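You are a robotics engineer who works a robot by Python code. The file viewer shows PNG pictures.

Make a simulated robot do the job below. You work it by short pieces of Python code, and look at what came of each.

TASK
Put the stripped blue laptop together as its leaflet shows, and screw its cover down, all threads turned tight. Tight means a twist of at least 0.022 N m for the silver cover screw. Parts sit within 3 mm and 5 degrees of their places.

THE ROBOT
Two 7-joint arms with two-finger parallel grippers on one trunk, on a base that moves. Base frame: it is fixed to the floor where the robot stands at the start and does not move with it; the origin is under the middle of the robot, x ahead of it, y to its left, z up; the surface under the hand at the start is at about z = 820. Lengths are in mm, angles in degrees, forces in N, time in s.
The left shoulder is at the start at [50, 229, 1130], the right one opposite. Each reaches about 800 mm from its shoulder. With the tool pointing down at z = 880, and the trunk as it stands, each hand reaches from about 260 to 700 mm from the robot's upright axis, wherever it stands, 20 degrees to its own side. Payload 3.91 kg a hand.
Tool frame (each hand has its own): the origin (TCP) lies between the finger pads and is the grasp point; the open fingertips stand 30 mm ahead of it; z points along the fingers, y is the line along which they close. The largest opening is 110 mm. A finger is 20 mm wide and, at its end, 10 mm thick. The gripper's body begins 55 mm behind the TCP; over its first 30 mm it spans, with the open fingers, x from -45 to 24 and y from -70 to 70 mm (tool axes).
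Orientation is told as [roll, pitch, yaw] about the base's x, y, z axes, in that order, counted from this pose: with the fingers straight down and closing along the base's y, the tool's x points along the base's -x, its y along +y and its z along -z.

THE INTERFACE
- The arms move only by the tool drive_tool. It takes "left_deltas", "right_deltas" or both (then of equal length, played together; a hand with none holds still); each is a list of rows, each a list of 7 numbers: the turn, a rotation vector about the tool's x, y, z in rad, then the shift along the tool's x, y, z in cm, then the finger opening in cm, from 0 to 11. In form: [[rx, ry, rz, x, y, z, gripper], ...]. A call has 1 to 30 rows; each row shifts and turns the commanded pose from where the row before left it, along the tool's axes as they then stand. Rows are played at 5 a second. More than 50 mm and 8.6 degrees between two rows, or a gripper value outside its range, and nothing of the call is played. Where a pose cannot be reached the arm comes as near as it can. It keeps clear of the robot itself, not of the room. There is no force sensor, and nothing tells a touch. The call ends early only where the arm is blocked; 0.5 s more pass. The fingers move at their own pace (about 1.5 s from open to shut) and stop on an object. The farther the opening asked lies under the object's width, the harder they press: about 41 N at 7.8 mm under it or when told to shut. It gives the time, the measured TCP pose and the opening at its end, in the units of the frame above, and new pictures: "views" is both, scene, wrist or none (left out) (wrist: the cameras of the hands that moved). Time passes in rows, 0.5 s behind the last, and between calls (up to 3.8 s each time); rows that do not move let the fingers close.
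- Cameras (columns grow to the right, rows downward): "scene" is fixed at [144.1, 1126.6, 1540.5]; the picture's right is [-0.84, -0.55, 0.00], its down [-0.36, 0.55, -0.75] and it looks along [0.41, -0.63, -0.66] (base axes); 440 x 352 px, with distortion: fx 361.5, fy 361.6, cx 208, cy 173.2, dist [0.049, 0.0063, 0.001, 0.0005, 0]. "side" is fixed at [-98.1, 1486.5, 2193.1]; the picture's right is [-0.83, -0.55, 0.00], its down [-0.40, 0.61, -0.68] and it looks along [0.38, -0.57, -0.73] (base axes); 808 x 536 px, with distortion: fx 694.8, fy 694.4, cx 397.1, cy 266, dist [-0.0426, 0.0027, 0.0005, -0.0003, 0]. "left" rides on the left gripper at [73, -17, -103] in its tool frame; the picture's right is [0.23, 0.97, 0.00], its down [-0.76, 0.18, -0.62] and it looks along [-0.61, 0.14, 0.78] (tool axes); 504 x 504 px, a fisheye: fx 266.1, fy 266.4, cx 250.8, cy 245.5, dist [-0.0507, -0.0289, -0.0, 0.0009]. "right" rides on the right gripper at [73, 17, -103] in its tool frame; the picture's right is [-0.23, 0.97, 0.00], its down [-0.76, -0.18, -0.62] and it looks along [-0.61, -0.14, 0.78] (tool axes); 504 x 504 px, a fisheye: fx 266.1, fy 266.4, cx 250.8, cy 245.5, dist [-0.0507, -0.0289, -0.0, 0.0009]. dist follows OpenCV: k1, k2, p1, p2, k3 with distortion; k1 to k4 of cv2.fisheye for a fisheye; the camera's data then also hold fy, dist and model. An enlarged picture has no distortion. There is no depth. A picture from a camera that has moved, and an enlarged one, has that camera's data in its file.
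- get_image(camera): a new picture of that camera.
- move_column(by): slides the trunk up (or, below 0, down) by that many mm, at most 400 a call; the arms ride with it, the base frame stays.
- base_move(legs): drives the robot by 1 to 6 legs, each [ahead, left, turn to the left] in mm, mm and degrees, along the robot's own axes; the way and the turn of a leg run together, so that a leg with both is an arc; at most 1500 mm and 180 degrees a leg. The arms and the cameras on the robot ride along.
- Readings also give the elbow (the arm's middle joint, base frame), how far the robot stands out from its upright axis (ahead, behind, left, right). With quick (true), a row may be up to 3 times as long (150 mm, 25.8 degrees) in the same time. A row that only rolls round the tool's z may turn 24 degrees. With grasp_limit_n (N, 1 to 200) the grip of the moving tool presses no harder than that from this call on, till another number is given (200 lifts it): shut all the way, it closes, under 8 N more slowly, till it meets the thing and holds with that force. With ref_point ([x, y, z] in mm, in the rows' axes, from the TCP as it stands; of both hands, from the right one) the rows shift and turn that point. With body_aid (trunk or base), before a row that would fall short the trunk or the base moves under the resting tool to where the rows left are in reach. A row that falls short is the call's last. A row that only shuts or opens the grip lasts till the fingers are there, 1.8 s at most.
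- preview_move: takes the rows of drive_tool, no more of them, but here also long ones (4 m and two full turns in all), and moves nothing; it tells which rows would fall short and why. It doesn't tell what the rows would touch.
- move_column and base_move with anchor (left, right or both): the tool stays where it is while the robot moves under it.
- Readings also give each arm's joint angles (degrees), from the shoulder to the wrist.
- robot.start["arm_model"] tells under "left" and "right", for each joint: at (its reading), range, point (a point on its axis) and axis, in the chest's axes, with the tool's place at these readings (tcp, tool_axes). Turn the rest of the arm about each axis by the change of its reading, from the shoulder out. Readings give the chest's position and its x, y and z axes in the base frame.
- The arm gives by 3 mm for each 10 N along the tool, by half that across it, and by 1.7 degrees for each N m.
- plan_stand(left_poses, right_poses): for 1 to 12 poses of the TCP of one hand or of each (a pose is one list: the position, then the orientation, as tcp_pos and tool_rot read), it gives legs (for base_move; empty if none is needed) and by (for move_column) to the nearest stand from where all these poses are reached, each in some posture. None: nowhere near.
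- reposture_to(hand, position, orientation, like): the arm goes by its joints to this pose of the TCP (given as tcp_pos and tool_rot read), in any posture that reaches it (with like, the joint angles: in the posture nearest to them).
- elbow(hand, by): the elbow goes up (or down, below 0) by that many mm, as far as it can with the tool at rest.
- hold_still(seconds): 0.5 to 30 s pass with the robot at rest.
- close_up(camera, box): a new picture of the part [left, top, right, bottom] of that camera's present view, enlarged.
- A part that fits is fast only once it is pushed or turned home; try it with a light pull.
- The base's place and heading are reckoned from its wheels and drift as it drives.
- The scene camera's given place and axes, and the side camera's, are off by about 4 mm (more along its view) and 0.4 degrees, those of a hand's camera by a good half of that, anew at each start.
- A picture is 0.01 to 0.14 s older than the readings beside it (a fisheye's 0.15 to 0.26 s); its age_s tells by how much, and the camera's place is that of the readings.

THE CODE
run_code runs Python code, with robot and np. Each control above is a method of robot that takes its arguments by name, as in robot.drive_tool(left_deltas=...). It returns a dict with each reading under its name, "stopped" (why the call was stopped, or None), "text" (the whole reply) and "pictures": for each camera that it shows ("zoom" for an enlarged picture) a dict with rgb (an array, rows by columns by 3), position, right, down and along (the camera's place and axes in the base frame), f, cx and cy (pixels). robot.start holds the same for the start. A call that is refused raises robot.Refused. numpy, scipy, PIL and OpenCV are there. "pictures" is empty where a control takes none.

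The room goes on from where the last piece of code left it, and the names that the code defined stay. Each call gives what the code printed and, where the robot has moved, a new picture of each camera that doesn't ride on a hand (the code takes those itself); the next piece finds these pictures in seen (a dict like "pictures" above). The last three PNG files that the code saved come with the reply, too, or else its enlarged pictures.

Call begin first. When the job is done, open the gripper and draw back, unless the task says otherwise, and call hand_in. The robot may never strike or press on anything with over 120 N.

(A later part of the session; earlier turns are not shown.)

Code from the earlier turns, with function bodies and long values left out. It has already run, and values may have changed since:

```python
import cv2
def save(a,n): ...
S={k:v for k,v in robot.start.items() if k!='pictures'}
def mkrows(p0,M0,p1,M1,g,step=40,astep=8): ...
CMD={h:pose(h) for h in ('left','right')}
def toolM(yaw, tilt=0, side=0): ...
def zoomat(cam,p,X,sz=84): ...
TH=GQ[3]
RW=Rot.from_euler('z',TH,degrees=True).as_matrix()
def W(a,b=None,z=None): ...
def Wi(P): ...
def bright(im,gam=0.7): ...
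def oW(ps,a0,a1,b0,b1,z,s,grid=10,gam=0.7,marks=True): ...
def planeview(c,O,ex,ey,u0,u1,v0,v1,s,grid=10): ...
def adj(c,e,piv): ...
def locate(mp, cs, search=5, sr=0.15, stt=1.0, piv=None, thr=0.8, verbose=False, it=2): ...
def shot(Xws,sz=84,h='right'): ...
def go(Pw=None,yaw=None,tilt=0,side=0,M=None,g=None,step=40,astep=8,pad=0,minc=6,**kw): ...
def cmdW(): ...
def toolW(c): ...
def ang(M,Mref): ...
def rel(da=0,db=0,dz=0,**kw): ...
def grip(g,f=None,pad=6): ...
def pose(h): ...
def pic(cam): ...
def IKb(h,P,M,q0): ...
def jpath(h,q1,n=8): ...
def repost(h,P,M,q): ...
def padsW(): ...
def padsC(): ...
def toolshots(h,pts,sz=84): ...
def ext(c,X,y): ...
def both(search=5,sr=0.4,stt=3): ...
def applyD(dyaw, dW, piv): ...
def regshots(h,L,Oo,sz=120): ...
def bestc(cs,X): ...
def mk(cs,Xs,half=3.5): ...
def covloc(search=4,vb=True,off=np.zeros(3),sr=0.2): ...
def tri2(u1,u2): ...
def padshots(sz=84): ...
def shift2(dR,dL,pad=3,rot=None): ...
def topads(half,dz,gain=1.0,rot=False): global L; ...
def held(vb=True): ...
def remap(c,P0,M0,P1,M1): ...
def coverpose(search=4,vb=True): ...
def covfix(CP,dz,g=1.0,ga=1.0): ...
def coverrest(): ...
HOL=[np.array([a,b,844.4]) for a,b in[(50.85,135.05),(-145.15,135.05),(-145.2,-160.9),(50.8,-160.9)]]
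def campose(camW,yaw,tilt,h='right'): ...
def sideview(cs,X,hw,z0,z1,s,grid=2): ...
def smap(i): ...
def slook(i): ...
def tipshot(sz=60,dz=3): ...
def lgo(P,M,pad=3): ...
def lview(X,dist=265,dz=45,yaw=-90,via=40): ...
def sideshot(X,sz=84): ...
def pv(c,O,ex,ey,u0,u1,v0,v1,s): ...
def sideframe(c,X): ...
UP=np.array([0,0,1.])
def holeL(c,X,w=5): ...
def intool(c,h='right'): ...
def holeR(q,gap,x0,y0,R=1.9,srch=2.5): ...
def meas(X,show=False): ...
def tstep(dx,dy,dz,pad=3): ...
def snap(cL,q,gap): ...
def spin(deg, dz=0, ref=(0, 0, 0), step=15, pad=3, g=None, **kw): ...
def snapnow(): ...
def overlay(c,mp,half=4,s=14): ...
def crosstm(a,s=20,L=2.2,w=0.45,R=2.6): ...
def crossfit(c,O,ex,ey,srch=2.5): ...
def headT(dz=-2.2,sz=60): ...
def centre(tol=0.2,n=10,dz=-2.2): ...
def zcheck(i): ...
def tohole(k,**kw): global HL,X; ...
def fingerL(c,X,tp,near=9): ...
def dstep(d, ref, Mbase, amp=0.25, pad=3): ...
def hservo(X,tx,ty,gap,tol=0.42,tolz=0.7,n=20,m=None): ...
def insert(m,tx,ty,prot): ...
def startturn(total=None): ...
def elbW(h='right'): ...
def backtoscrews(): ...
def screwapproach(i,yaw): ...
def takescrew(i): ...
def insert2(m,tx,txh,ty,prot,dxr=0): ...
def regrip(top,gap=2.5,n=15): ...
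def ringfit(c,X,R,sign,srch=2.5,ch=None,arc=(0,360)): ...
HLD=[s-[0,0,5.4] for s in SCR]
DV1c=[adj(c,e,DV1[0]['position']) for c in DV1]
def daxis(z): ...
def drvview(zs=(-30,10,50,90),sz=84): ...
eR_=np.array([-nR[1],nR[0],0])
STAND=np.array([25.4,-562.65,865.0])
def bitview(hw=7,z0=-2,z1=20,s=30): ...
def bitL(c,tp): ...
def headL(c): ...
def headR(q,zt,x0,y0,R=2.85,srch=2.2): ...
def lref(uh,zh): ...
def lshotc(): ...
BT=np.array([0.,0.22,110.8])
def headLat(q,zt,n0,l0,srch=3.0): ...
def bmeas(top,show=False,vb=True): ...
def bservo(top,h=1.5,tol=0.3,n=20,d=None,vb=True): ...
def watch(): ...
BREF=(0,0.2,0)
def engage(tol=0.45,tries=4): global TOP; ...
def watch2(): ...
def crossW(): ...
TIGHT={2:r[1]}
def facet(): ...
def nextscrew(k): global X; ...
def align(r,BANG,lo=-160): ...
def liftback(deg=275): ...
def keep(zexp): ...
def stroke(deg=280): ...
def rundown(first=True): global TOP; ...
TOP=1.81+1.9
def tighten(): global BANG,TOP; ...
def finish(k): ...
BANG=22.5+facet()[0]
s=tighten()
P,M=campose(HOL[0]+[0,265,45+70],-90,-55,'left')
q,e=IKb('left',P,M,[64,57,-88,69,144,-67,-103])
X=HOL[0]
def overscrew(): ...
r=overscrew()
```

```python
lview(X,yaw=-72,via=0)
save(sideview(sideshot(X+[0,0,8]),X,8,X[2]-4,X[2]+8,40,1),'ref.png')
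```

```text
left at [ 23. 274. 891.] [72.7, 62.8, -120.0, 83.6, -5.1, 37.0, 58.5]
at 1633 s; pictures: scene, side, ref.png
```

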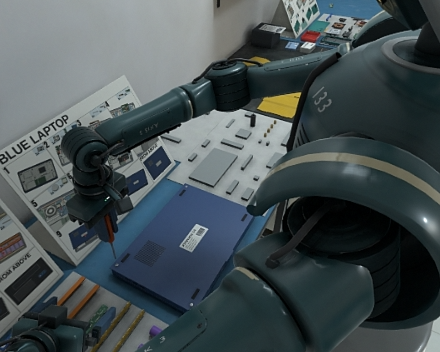

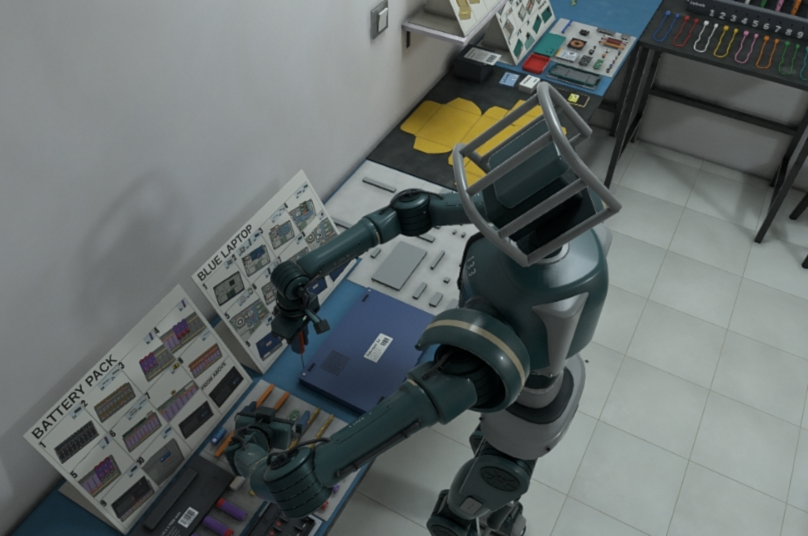

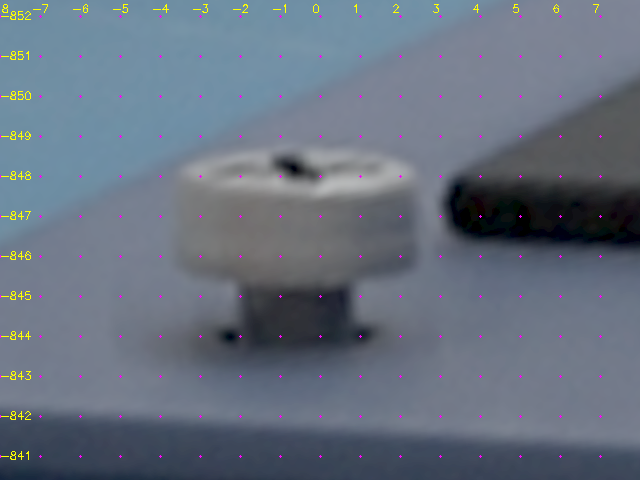

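```python
lref(-0.6,844.03); TOP=4.17
align(r,BANG); tstep(0,0,-13); d,im=bmeas(TOP,True); save(im,'bit.png')
rundown()
```

```text
spun -1.4 [74.9, -14.5, -87.0, 53.2, -105.8, 86.4, -113.0]
to head: [  2.39   0.26 -10.85] | w 3.73 hw 6.28 sc 4.6/0.52 sh [-0.1 -0.1  1. ]
engage from [-0.03  0.14 -2.08] -> [0.01 0.17 1.28] [-0.02  0.16  1.2 ] [-0.05  0.13  1.96]
J7 -115 bit u 0.03 tip over cover 2.20 open 16.3 cmd-read [ 1.6  1.8 -7.6]
J7 -49 bit u 0.06 tip over cover 2.08 open 16.3 cmd-read [ 1.5  1.6 -7.6]
J7 15 bit u -0.02 tip over cover 2.03 open 16.3 cmd-read [ 1.   2.  -7.6]
J7 80 bit u 0.01 tip over cover 1.93 open 16.3 cmd-read [ 1.7  2.4 -7.6]
J7 145 bit u 0.07 tip over cover 1.85 open 16.3 cmd-read [ 2.1  1.9 -7.6]
cross 69.2 (0.93) fix 3.5
engage from [ 0.13  0.42 -1.7 ] -> [0.06 0.13 1.55] [0.04 0.09 1.69]
J7 -122 bit u 0.04 tip over cover 1.83 open 16.3 cmd-read [ 1.5  1.6 -8.2]
J7 -54 bit u 0.05 tip over cover 1.74 open 16.3 cmd-read [ 1.5  1.5 -8.2]
J7 13 bit u -0.01 tip over cover 1.63 open 16.3 cmd-read [ 1.7  3.3 -7. ]
J7 79 bit u -0.05 tip over cover 1.58 open 16.3 cmd-read [ 1.8  3.5 -7. ]
J7 145 bit u 0.04 tip over cover 1.47 open 16.3 cmd-read [ 1.9  3.3 -7. ]
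cross 69.2 (0.96) fix 3.5
engage from [ 0.1   0.33 -0.93] -> [0.02 0.22 1.04] [0.03 0.16 1.91]
J7 -121 bit u 0.07 tip over cover 1.47 open 16.3 cmd-read [ 3.2  3.1 -7.5]
J7 -54 bit u 0.08 tip over cover 1.38 open 16.3 cmd-read [ 3.4  2.9 -7.6]
J7 13 bit u -0.02 tip over cover 1.26 open 16.3 cmd-read [ 3.2  3.2 -7.6]
J7 79 bit u 0.03 tip over cover 1.21 open 16.3 cmd-read [ 3.4  3.3 -7.6]
J7 145 bit u 0.07 tip over cover 1.10 open 16.3 cmd-read [ 3.5  3.2 -7.6]
cross 69.0 (0.96) fix 3.2
engage from [ 0.09  0.39 -1.68] -> [0.08 0.17 1.12] [0.02 0.13 1.9 ]
J7 -122 bit u 0.07 tip over cover 1.08 open 16.3 cmd-read [ 1.6  1.6 -9. ]
J7 -54 bit u 0.19 tip over cover 1.01 open 16.3 cmd-read [ 1.5  1.5 -9. ]
J7 14 bit u 0.05 tip over cover 0.89 open 16.3 cmd-read [ 2.5  3.3 -8.4]
J7 80 bit u 0.02 tip over cover 0.79 open 16.3 cmd-read [ 2.3  3.2 -8.4]
J7 145 bit u 0.08 tip over cover 0.71 open 16.3 cmd-read [ 2.3  2.7 -8.4]
TOP 2.607465597350506 facet -3.1033593217433735 [61.3, -18.1, -67.4, 49.7, -131.2, 93.7, 144.9] [-107. -122. 1140.]
at 1710 s; pictures: scene, side, bit.png, w.png
```

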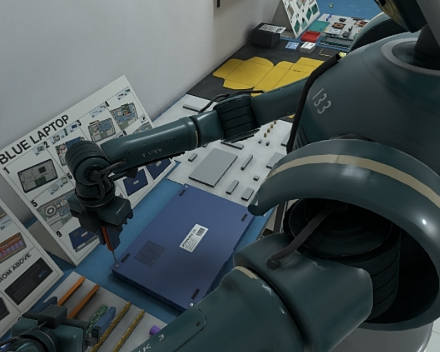

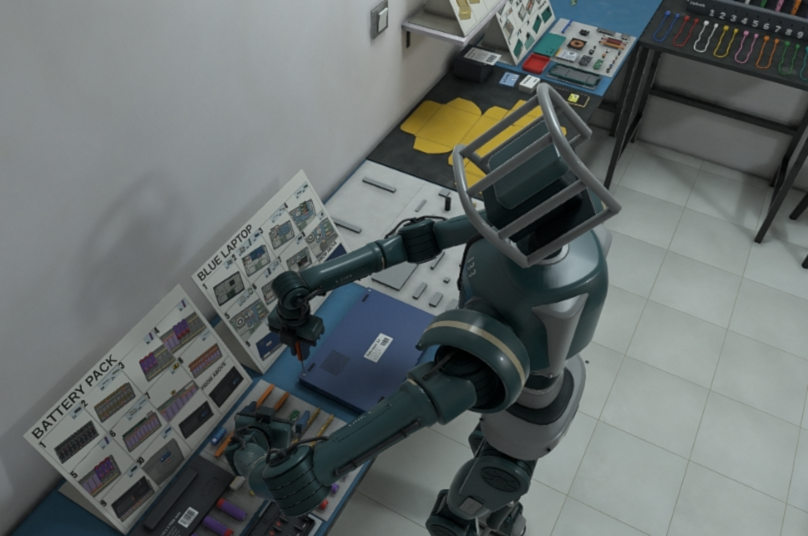

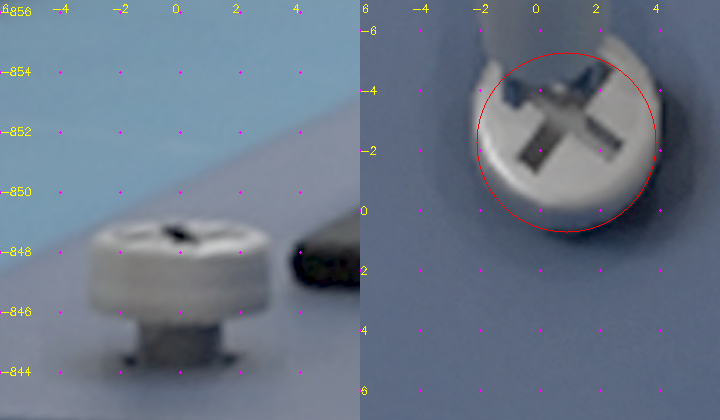

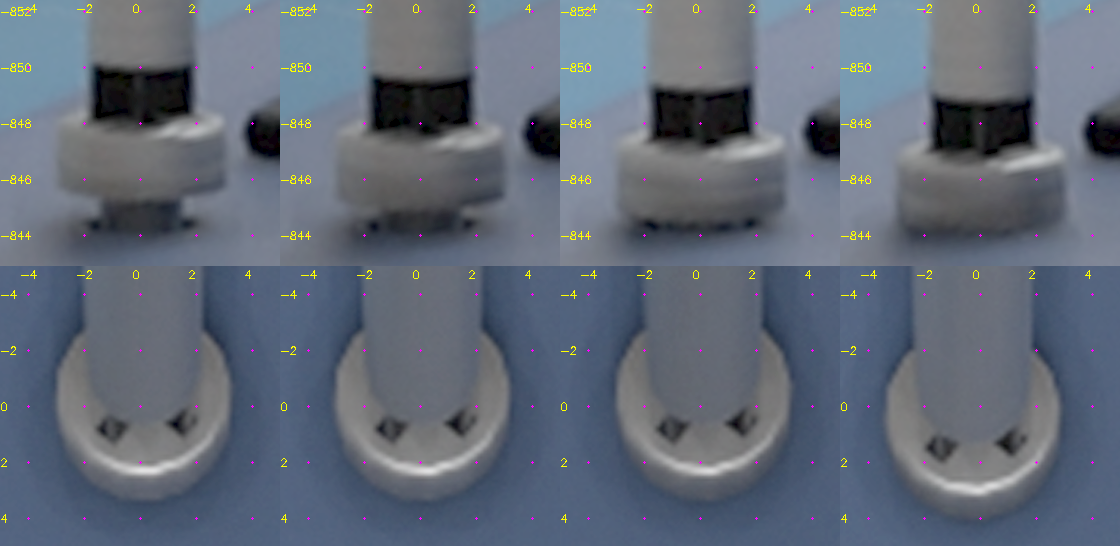

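```python
BANG=67.5+facet()[0]
liftback(); print('free cmd-read',(cmdW()-Wi(pose('right')[0])).round(1),ang(pose('right')[1],toolM(TH)).round(1) if False else (RW.T@pose('right')[1][:,2]).round(4))
s=tighten(); print(s)
if s<-30: finish(0)
```

```text
cross 70.3 (0.76) fix 5.9
free cmd-read [ 2.4  3.9 -6.8] [ 0.003  0.007 -1.   ]
engage from [-0.35  0.18 -2.27] -> [ 0.07 -0.18  1.88]
J7 -119 bit u 0.11 tip over cover 0.74 open 16.3 cmd-read [ 3.1  3.3 -7.9]
J7 -99 bit u 0.00 tip over cover 0.70 open 16.3 cmd-read [ 3.2  2.8 -7.9]
   turned 20 facet -2.8 slip -0.3
J7 -79 bit u 0.00 tip over cover 0.64 open 16.3 cmd-read [ 2.9  3.1 -7.9]
   turned 40 facet -2.4 slip 0.0
J7 -60 bit u 0.02 tip over cover 0.62 open 16.3 cmd-read [ 2.9  3.2 -7.9]
   turned 60 facet -2.8 slip -0.3
J7 -39 bit u 0.07 tip over cover 0.61 open 16.3 cmd-read [ 3.5  4.5 -8.5]
   turned 80 facet -2.4 slip 0.0
J7 -20 bit u 0.09 tip over cover 0.57 open 16.3 cmd-read [ 3.5  4.3 -8.4]
   turned 100 facet -2.8 slip -0.3
J7 -0 bit u 0.08 tip over cover 0.62 open 17.0 cmd-read [ 3.2  4.6 -8.6]
   turned 120 facet -11.2 slip -8.8
J7 12 bit u -0.06 tip over cover 0.69 open 17.6 cmd-read [ 4.4  2.6 -8.5]
   turned 132 facet 14.5 slip -28.1
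J7 24 bit u 0.05 tip over cover 0.57 open 16.3 cmd-read [ 4.8  2.9 -8.2]
   turned 144 facet -1.4 slip -44.0
-43.96569755259367
cross (17.249176025390625, 24.272799214083875, 0.9125191569328308) facet -1.035353186544947 BANG 20.430943125662964
at 1738 s; pictures: scene, side, w.png, drv.png
```

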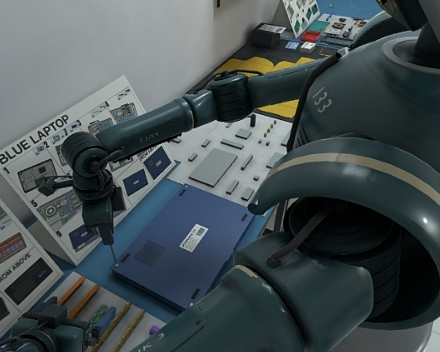

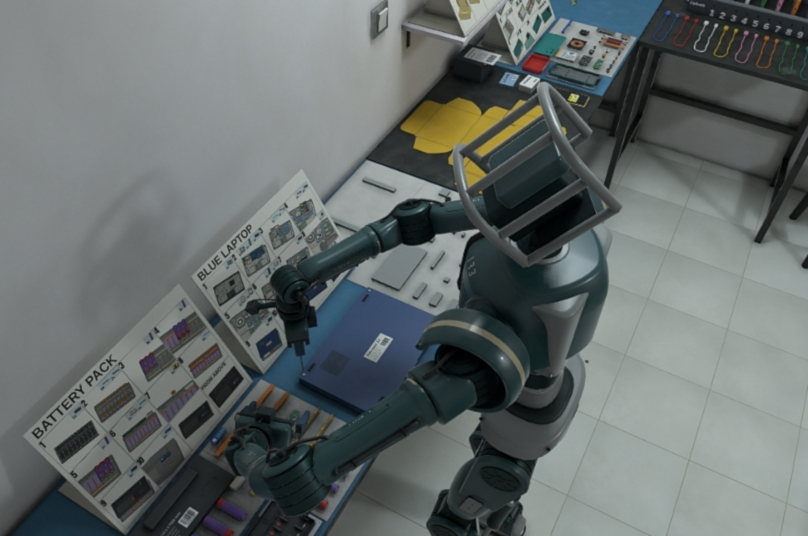

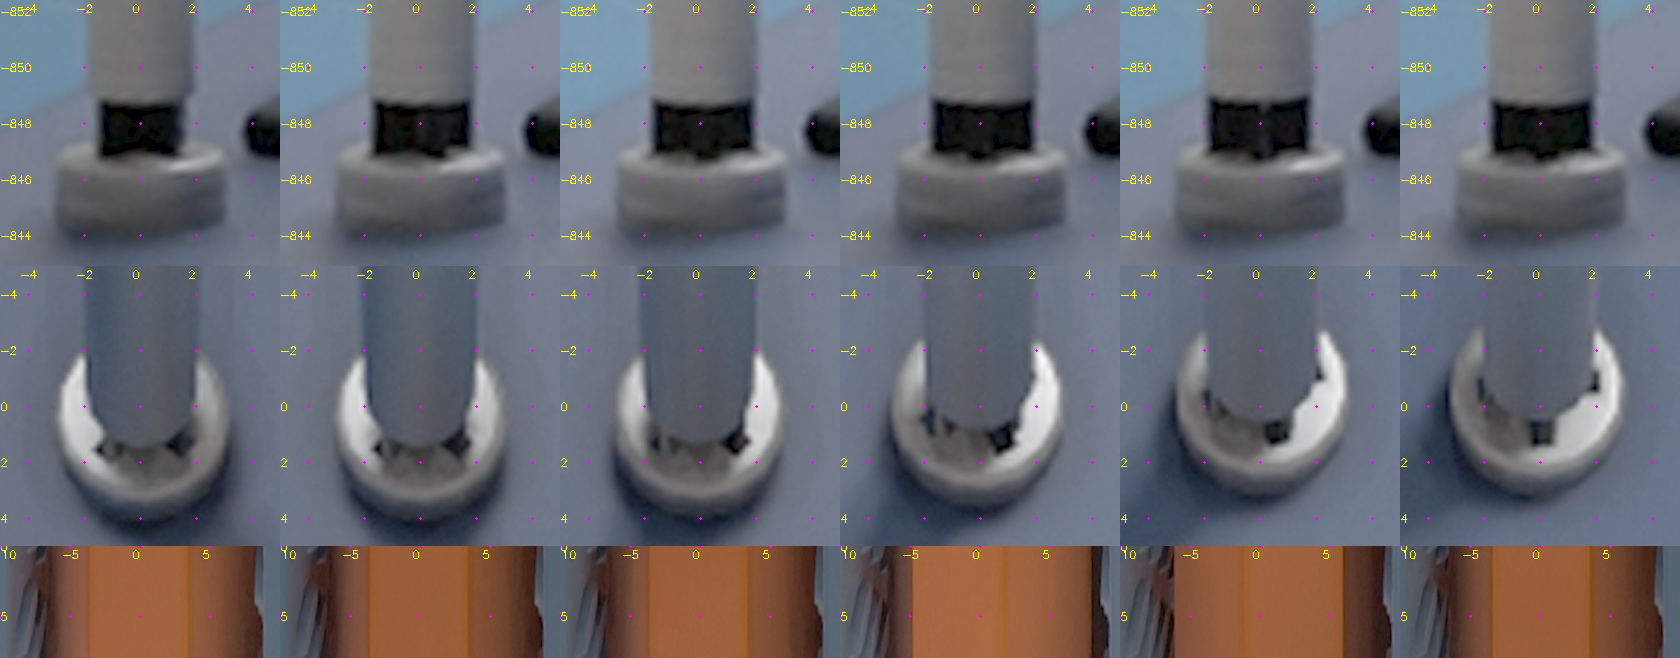

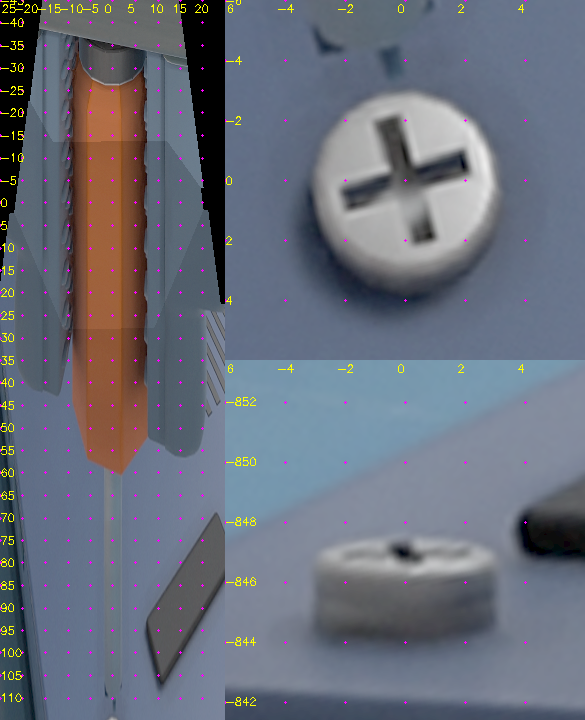

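```python
tstep(0,0,30); CMD['right']=pose('right'); spin(-(S['right_joint angles'][6]+90),step=20,pad=0)
X=HOL[1]; lview(X,yaw=-98); print(elbW('left'))
r=overscrew()
```

```text
left at [-110.  272.  892.] [74.8, 72.1, -125.0, 96.2, -24.7, 49.8, 53.3]
[-265.  510. 1228.]
[70.5, -10.7, -94.3, 94.2, -109.1, 90.9, -73.9] [ -81. -158. 1171.]
cross (28.094343185424805, 61.72744426878563, 0.9523084163665771) facet -1.035353186544947
at 1746 s; pictures: scene, side, ref.png
```

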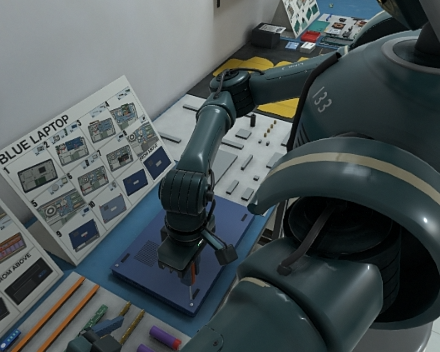

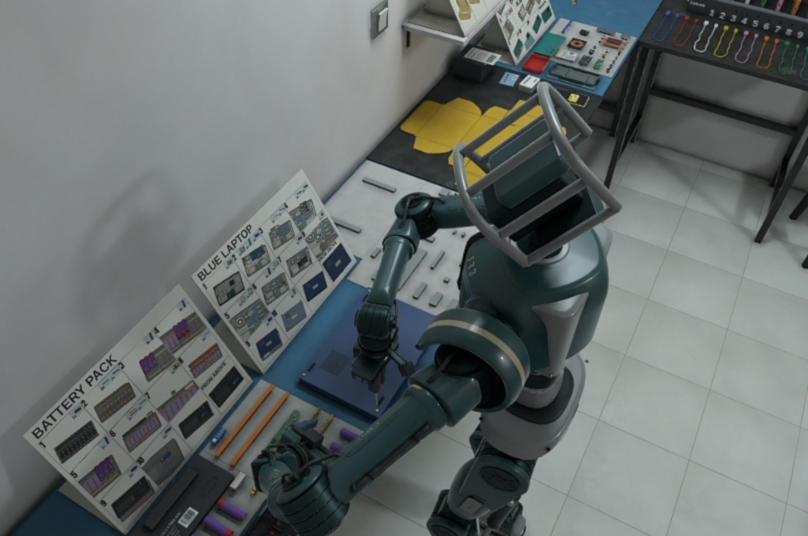

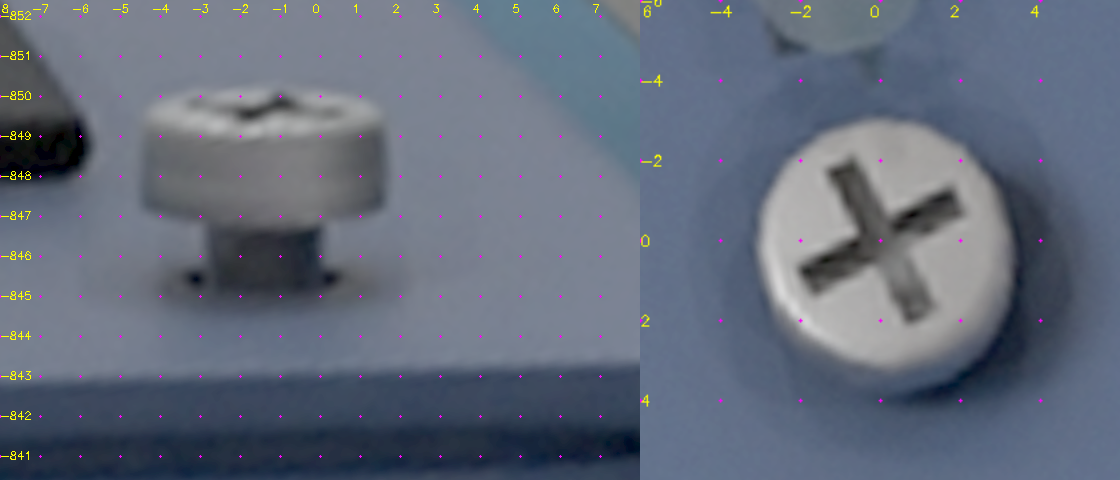

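```python
lref(-1.4,845.43); TOP=4.22; BT[2]=109.7
align(r,BANG,lo=-130); tstep(0,0,-12); d,im=bmeas(TOP,True); save(im,'bit.png')
rundown()
```

```text
spun 7.7 [69.9, -10.5, -93.8, 94.2, -109.7, 91.4, -66.8]
to head: [ 0.95 -0.39 -7.38] | w 3.61 hw 6.24 sc 4.8/0.52 sh [0. 0. 1.]
engage from [-0.18  0.18 -1.85] -> [0.34 0.62 0.05] [0.4  0.58 0.03] [0.46 0.56 0.07]
engage from [-0.21  0.07 -1.23] -> [-0.11 -0.08  0.87] [ 0.01 -0.04  1.96]
J7 -68 bit u 0.09 tip over cover 2.25 open 16.4 cmd-read [-0.2  0.1 -0.1]
J7 -16 bit u 0.17 tip over cover 2.14 open 16.4 cmd-read [ 0.1 -0.1 -1.1]
J7 36 bit u 0.34 tip over cover 2.08 open 16.4 cmd-read [ 0.1  0.6 -1.1]
J7 91 bit u 0.13 tip over cover 2.03 open 16.4 cmd-read [ 0.1  0.6 -1.1]
J7 144 bit u 0.11 tip over cover 1.98 open 16.4 cmd-read [-0.   0.6 -1.2]
cross 25.2 (0.94) fix 4.8
engage from [-0.33 -0.03 -1.34] -> [ 0.07 -0.88  0.22] [ 0.06 -0.86  0.31] [ 0.02 -0.95  0.3 ]
engage from [ 0.14  0.07 -0.92] -> [-0.16  0.13  0.  ] [0.06 0.12 1.17] [0.09 0.1  1.22] [0.08 0.13 1.95]
J7 -117 bit u 0.10 tip over cover 1.91 open 16.4 cmd-read [ 0.4  1.6 -2. ]
J7 -51 bit u 0.02 tip over cover 1.86 open 16.4 cmd-read [ 0.8  0.9 -2. ]
J7 14 bit u -0.11 tip over cover 1.77 open 16.4 cmd-read [-0.5  0.3 -1.3]
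J7 78 bit u 0.00 tip over cover 1.68 open 16.4 cmd-read [-0.1  0.8 -1.3]
J7 140 bit u 0.03 tip over cover 1.59 open 16.4 cmd-read [ 0.5  0.6 -2.4]
cross 25.1 (0.97) fix 4.7
engage from [ 0.19 -0.18 -1.38] -> [-0.37 -0.58  0.17] [-0.34 -0.55  0.19] [-0.43 -0.68  0.21]
engage from [-0.15  0.33 -1.33] -> [-0.09  0.26  0.78] [0.01 0.2  1.92]
J7 -120 bit u -0.00 tip over cover 1.56 open 16.4 cmd-read [ 1.1  2.  -1.7]
J7 -53 bit u 0.05 tip over cover 1.47 open 16.4 cmd-read [ 0.6  1.2 -0.8]
J7 13 bit u 0.03 tip over cover 1.39 open 16.4 cmd-read [ 0.1  1.4 -0.8]
J7 78 bit u 0.03 tip over cover 1.35 open 16.4 cmd-read [ 0.2  1.4 -0.8]
J7 140 bit u 0.08 tip over cover 1.25 open 16.4 cmd-read [ 0.3  1.5 -0.8]
cross 23.5 (0.95) fix 3.1
engage from [ 0.24 -0.18 -1.72] -> [0.19 0.1  1.45] [0.18 0.12 1.98]
J7 -122 bit u 0.15 tip over cover 1.20 open 16.2 cmd-read [ 0.1  2.6 -2.3]
J7 -54 bit u 0.04 tip over cover 1.10 open 16.2 cmd-read [ 0.9  1.5 -1.4]
J7 12 bit u 0.05 tip over cover 1.04 open 16.2 cmd-read [ 0.4  1.9 -1.4]
J7 77 bit u 0.04 tip over cover 0.90 open 16.2 cmd-read [ 1.3  1.2 -1.6]
J7 141 bit u 0.14 tip over cover 0.81 open 16.2 cmd-read [ 1.9  1.7 -1.6]
TOP 2.7127098093500535 facet -1.3803540734444528 [56.1, -10.2, -86.7, 92.6, -123.5, 100.0, 141.2] [-114. -161. 1105.]
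at 1858 s; pictures: scene, side, bit.png, w.png
```

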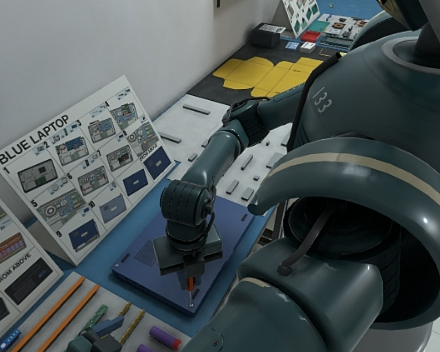

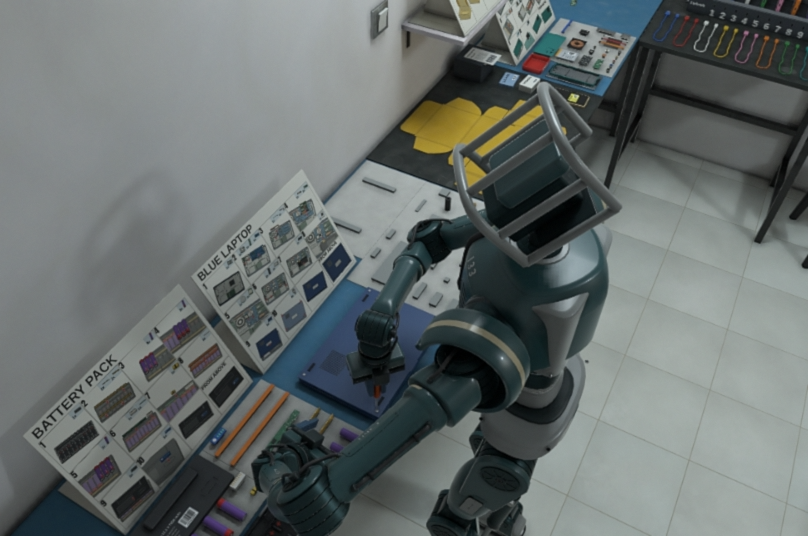

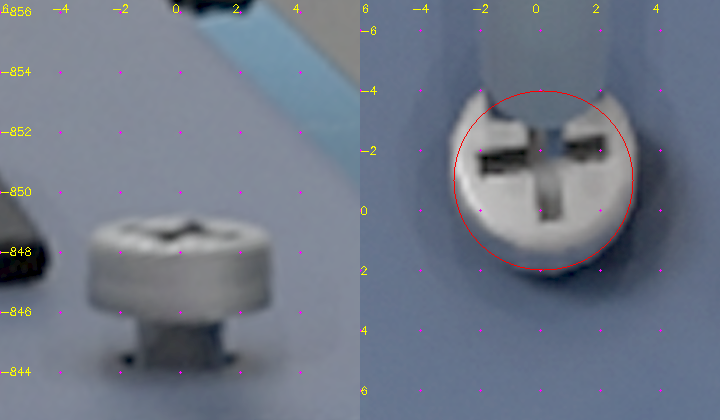

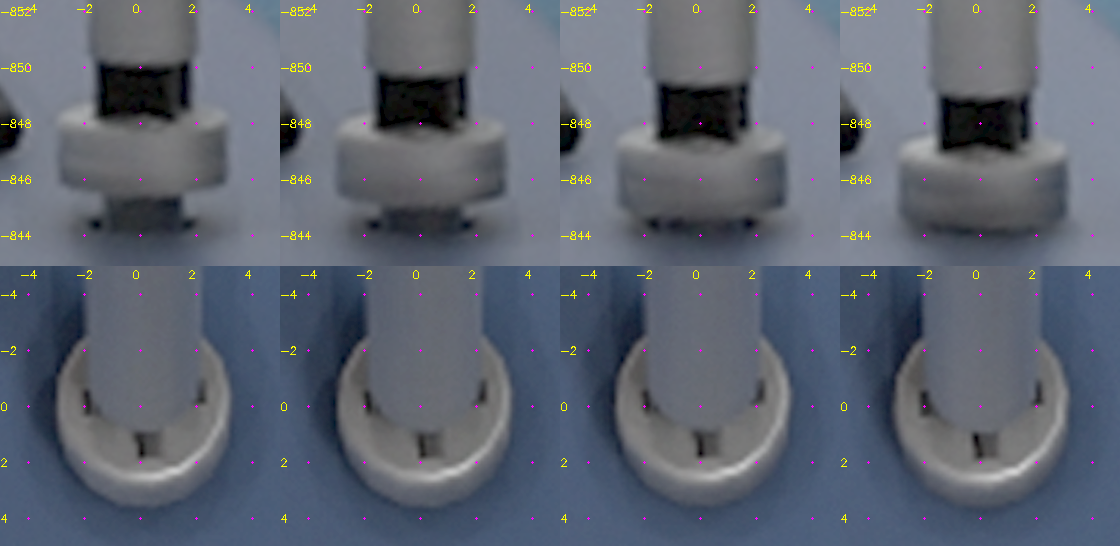

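```python
BANG=22.5+facet()[0]
liftback()
s=tighten(); print(s)
if s<-30: finish(1)
```

```text
cross 23.2 (0.96) fix 2.0
engage from [-0.04  0.25 -2.08] -> [-0.01  0.12  1.4 ] [-0.03  0.08  1.89]
J7 -123 bit u -0.10 tip over cover 0.82 open 16.6 cmd-read [ 0.9  1.9 -2. ]
J7 -103 bit u -0.08 tip over cover 0.77 open 16.6 cmd-read [ 1.   1.7 -1.9]
   turned 20 facet -1.4 slip 0.0
J7 -83 bit u -0.11 tip over cover 0.76 open 16.6 cmd-read [ 0.8  1.9 -2. ]
   turned 40 facet -1.4 slip 0.0
J7 -64 bit u -0.04 tip over cover 0.77 open 16.6 cmd-read [ 0.7  1.7 -2. ]
   turned 60 facet -1.4 slip 0.0
J7 -44 bit u -0.06 tip over cover 0.69 open 16.6 cmd-read [ 1.1  1.6 -4.4]
   turned 80 facet -1.4 slip 0.0
J7 -25 bit u -0.01 tip over cover 0.69 open 16.6 cmd-read [ 0.8  1.8 -4.3]
   turned 100 facet -1.4 slip 0.0
J7 -5 bit u 0.01 tip over cover 0.67 open 16.6 cmd-read [ 0.1  2.6 -2.4]
   turned 120 facet -1.4 slip 0.0
J7 14 bit u -0.00 tip over cover 0.62 open 16.6 cmd-read [ 0.2  2.8 -2.5]
   turned 140 facet -1.4 slip 0.0
J7 34 bit u -0.05 tip over cover 0.63 open 16.6 cmd-read [ 0.3  2.8 -2.4]
   turned 160 facet -1.4 slip 0.0
J7 53 bit u 0.05 tip over cover 0.60 open 16.6 cmd-read [ 0.2  2.6 -2.4]
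   turned 180 facet -1.4 slip 0.0
J7 72 bit u 0.02 tip over cover 0.56 open 16.6 cmd-read [ 1.5  2.4 -3.1]
   turned 200 facet -1.4 slip 0.0
J7 91 bit u 0.11 tip over cover 0.58 open 17.3 cmd-read [ 1.7  2.5 -2.7]
   turned 220 facet -10.2 slip -8.9
J7 102 bit u 0.07 tip over cover 0.58 open 17.5 cmd-read [ 2.   3.3 -2.3]
   turned 232 facet 15.2 slip -28.5
J7 114 bit u 0.10 tip over cover 0.57 open 16.4 cmd-read [ 0.2  2.4 -1.7]
   turned 244 facet -0.3 slip -44.0
-43.96479704971968
cross (61.521080017089844, 15.600894489871848, 0.9641796350479126) facet -0.3451511231641238 BANG 67.15484887683587
at 1891 s; pictures: scene, side, w.png, drv.png
```

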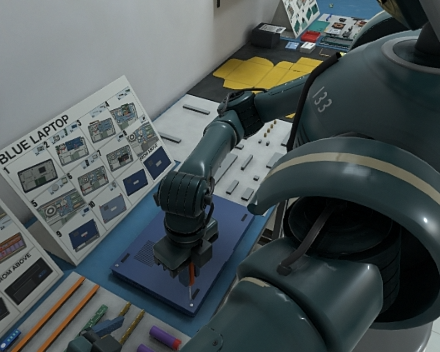

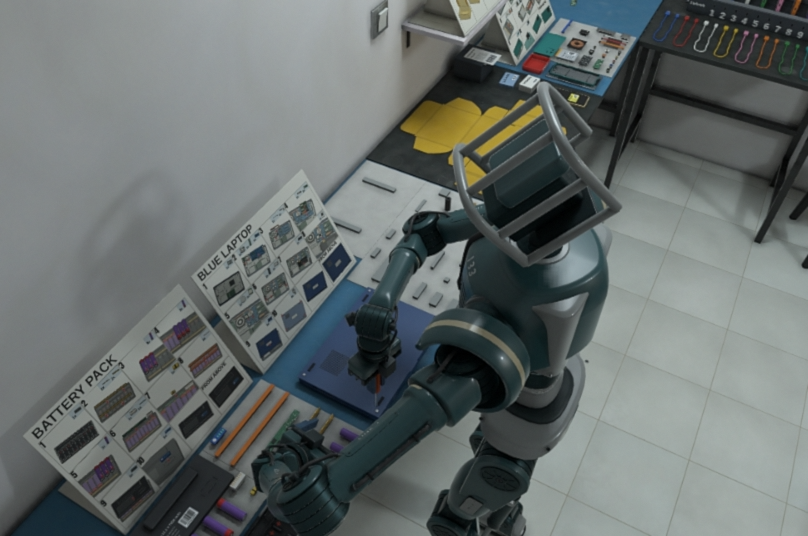

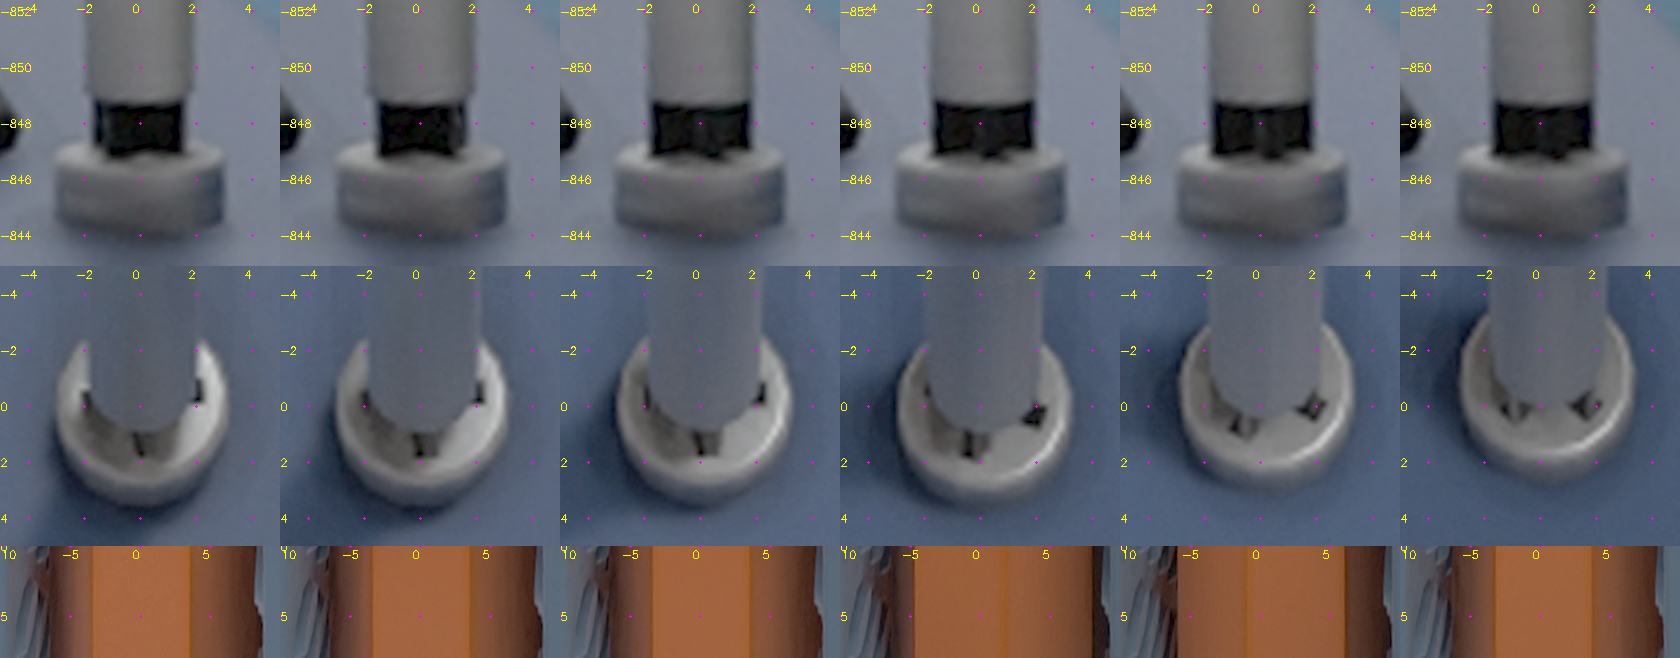

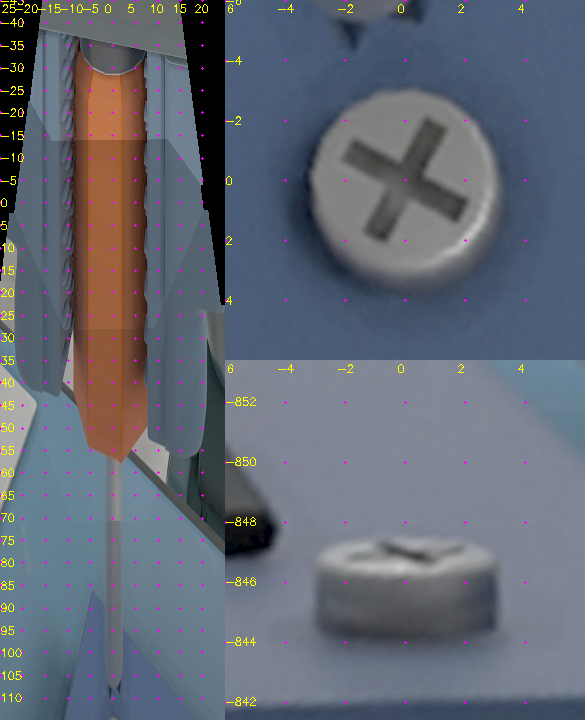

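```python
BT[2]=107.2
tstep(0,0,25); CMD['right']=pose('right'); spin(-(S['right_joint angles'][6]+10),step=20,pad=0)
ims=[]
for k in(1,0,3,2):
    X=HOL[k]; go(X+[0,0,BT[2]+45],yaw=-60); go(X+[0,0,BT[2]+27],pad=3); r=crossW(); print(k,'now %.1f'%r[1],'after tightening %.1f'%TIGHT[k],'score %.2f'%r[2],S['right_joint angles']); ims.append(r[3]); tstep(0,0,18,pad=0)
save(np.hstack(ims),'x.png')
```

```text
1 now 15.9 after tightening 15.6 score 0.85 [75.7, -11.5, -98.2, 93.6, -104.4, 85.7, -12.6]
0 now 25.0 after tightening 24.3 score 0.88 [78.3, -15.7, -94.0, 50.8, -98.2, 82.3, -51.8]
3 now 23.7 after tightening 23.9 score 0.81 [79.2, 37.7, -93.9, 97.3, -99.9, 80.7, -58.6]
2 now 25.9 after tightening 25.4 score 0.76 [72.8, 49.1, -98.8, 138.4, -113.8, 84.3, -28.0]
at 1905 s; pictures: scene, side, x.png
```

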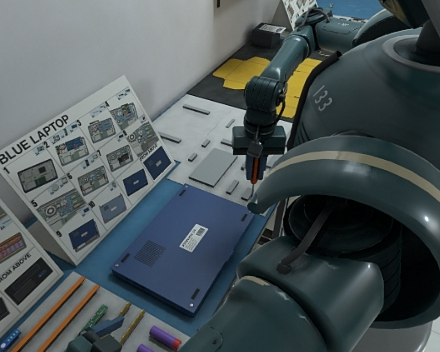

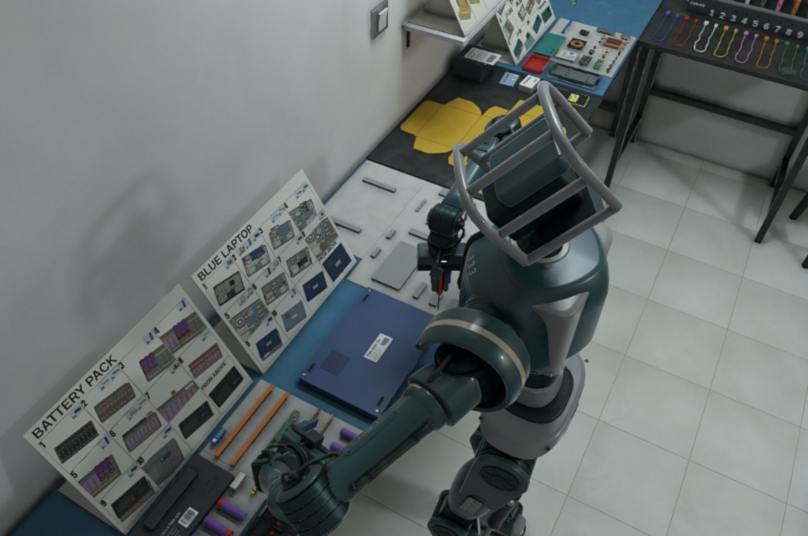

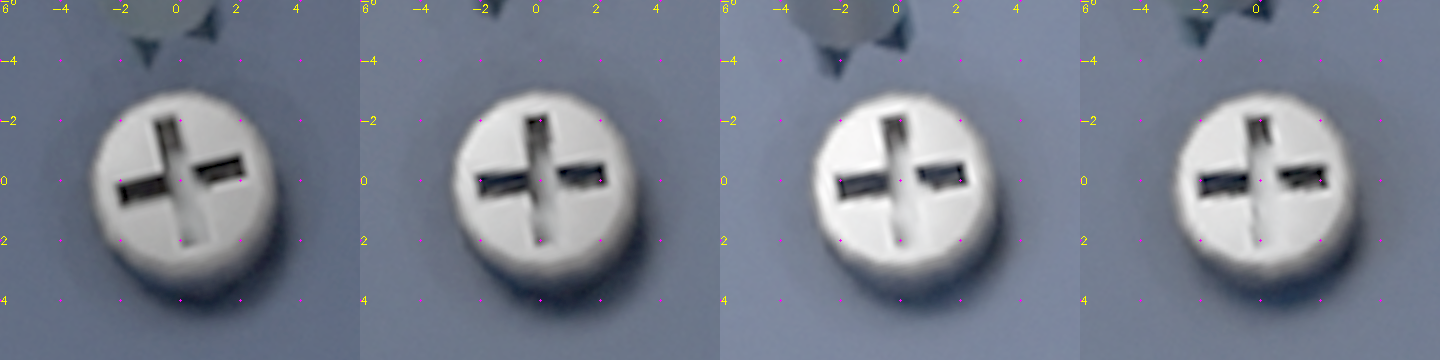

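```python
BT=np.array([0,0.2,107.4])
go([-90,-330,1010],yaw=-112.5); go([25.4,-562.65,1010],yaw=-112.5); print(S['right_joint angles'],elbW())
spin(180,step=20); print(S['right_joint angles'],elbW())
go(STAND+[0,0,BT[2]+30],pad=3)
MHH=[(Xm,t) for Xm,t in mk(DV1c,HLD,4.8)]
def standloc(show=False):
    cs=shot([STAND+[0,0,3],HLD[0],HLD[1]+[0,-15,0],HLD[3]],70)
    c,n,e=locate(MHH,cs[1:],search=4,sr=0.1,stt=1.5,thr=0.6); c0=adj(cs[0],e,cs[1]['position'])
    ctr,sc=ringfit(c0,STAND,8.95,1,srch=3,arc=(0,360)); P,M=toolW(c0); tip=P+RW.T@M@BT
    d=ctr-tip; print('to stand',d.round(2),'ring off',(ctr-STAND)[:2].round(2),'n',n,'sc %.0f'%sc,'axis',(RW.T@M[:,2]).round(3))
    if show:
        im=oW(c0,STAND[0]-14,STAND[0]+14,STAND[1]-14,STAND[1]+14,865,20,grid=5).copy(); cv2.circle(im,(int((STAND[1]+14-ctr[1])*20),int((STAND[0]+14-ctr[0])*20)),179,(255,0,0),1); return d,im
    return d
d,im=standloc(True); save(im,'st.png')
```

```text
[76.7, 76.3, -86.8, 74.6, -90.3, 79.7, -69.0] [-269. -538. 1251.]
[77.5, 76.2, -88.1, 74.4, -90.2, 79.1, 111.1] [-270. -533. 1254.]
to stand [ -0.29  -0.66 -29.68] ring off [0.25 0.15] n 6 sc 74 axis [ 0.002 -0.002 -1.   ]
at 1913 s; pictures: scene, side, st.png
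```

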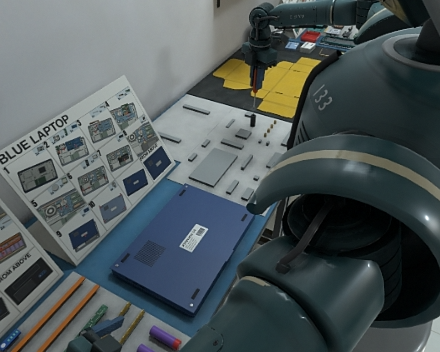

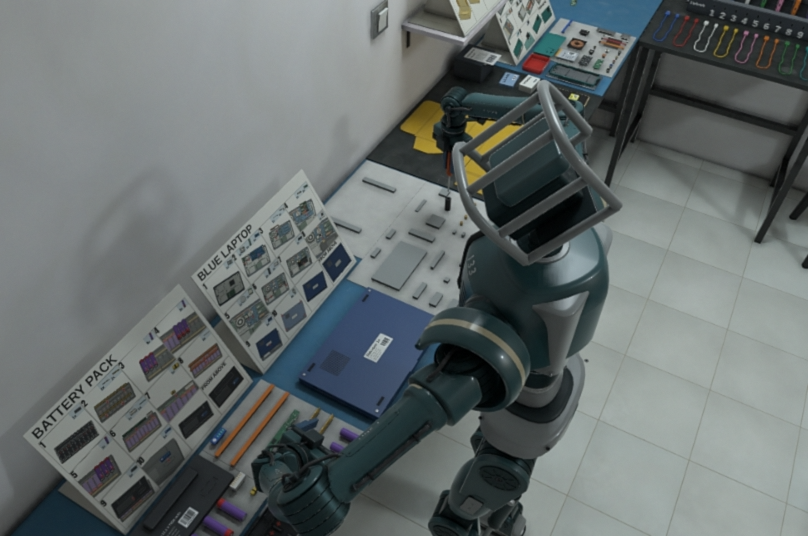

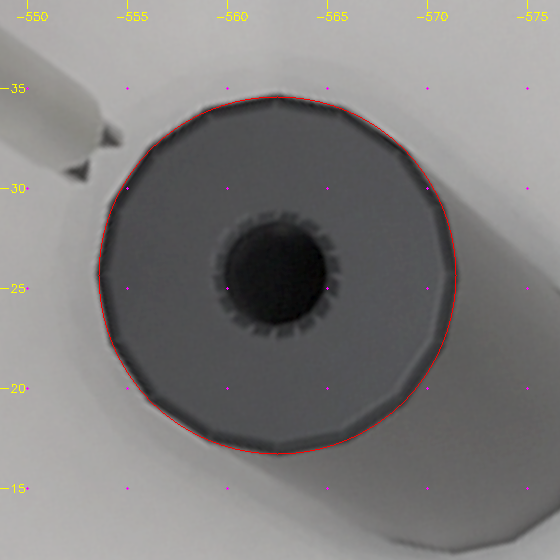

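```python
rel(d[0],d[1],d[2]+4,step=10,pad=3); Mb=CMD['right'][1]
for k in range(12):
    d=standloc()
    if np.linalg.norm(d[:2])<0.45 and abs(d[2]+2.5)<1.2: break
    dstep((d+[0,0,2.5])*0.55,BT,Mb,0.12 if k>2 else 0)
else: raise RuntimeError('no')
d,a=standloc(True)
rel(dz=d[2]-1.5,step=2,pad=3); d=standloc(); rel(dz=-3.5,step=2,pad=3); d,b=standloc(True)
z=zoomat('scene',pic('scene'),W(25,-562,870),74)
save(np.hstack([a,b,cv2.resize(bright(z['rgb']),(700,560))]),'st.png')
```

```text
to stand [ 0.35 -0.18 -3.08] ring off [0.35 0.35] n 5 sc 60 axis [ 0.003 -0.005 -1.   ]
to stand [ 0.35 -0.13 -3.08] ring off [0.35 0.4 ] n 5 sc 56 axis [ 0.003 -0.005 -1.   ]
to stand [-0.02  0.27  0.65] ring off [0.3  0.35] n 5 sc 56 axis [ 0.002 -0.003 -1.   ]
to stand [0.04 0.33 2.08] ring off [0.35 0.3 ] n 5 sc 58 axis [ 0.004 -0.003 -1.   ]
at 1917 s; pictures: scene, side, st.png
```

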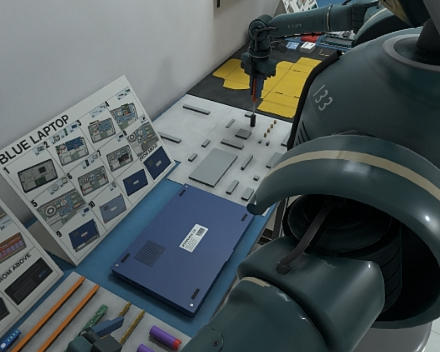

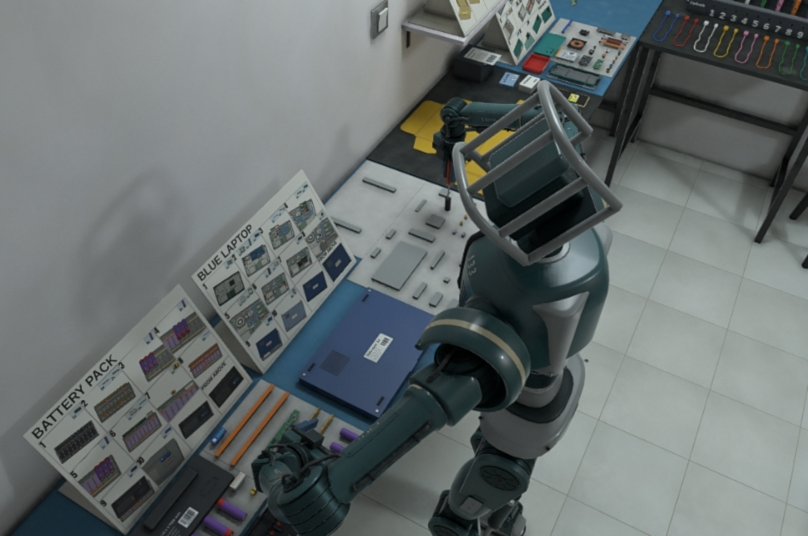

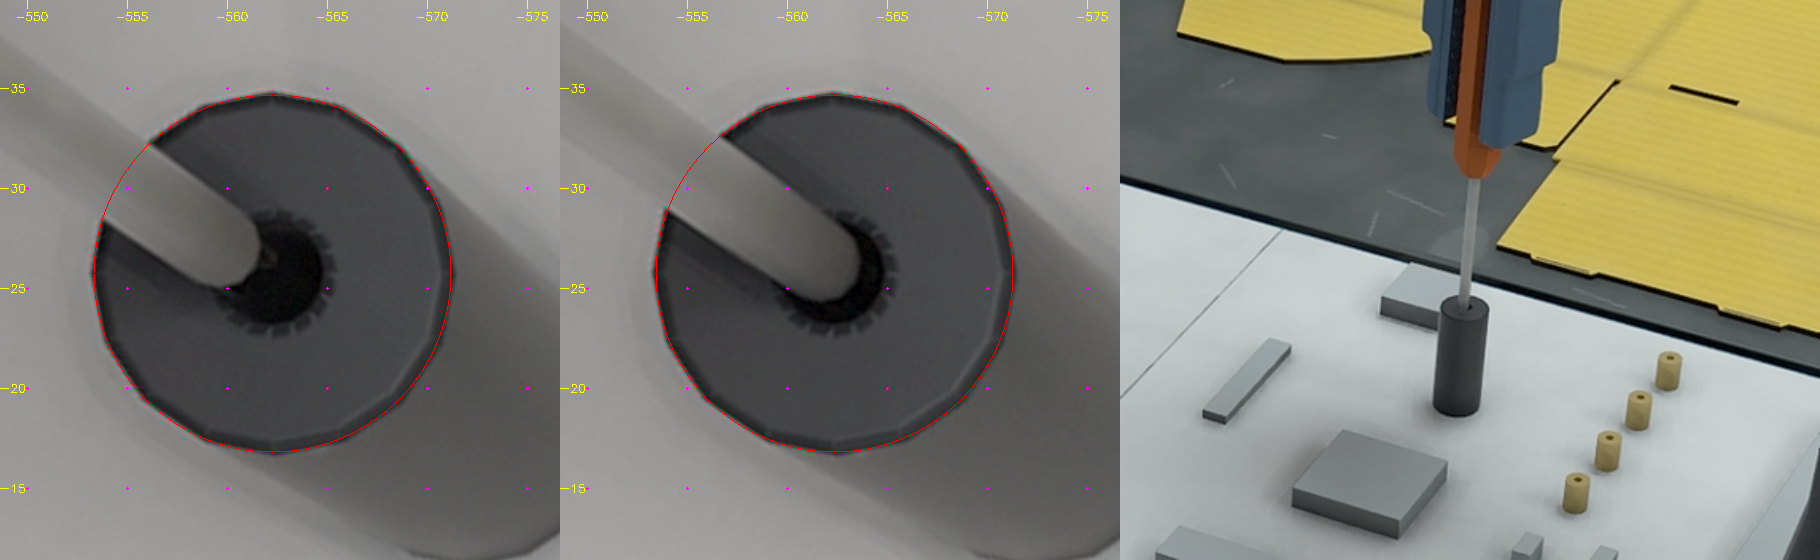

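```python
def zz(): return round(float(Wi(pose('right')[0])[2]),1),round(float(cmdW()[2]),1)
print(zz())
for dz in(-2,-2,-4):
    rel(d[0]*0.3,d[1]*0.3,dz,step=2,pad=3); d=standloc(); print(zz())
    if zz()[0]-zz()[1]>5: break
d,b=standloc(True); save(b,'st.png')
```

```text
(971.3, 968.6)
to stand [-0.04  0.33  2.29] ring off [0.35 0.2 ] n 5 sc 60 axis [ 0.003 -0.002 -1.   ]
(971.3, 966.6)
to stand [-0.13  0.25  2.54] ring off [0.25 0.35] n 5 sc 60 axis [ 0.003 -0.005 -1.   ]
(971.2, 964.6)
to stand [-0.14  0.25  2.54] ring off [0.25 0.35] n 5 sc 61 axis [ 0.003 -0.005 -1.   ]
at 1919 s; pictures: scene, side, st.png
```

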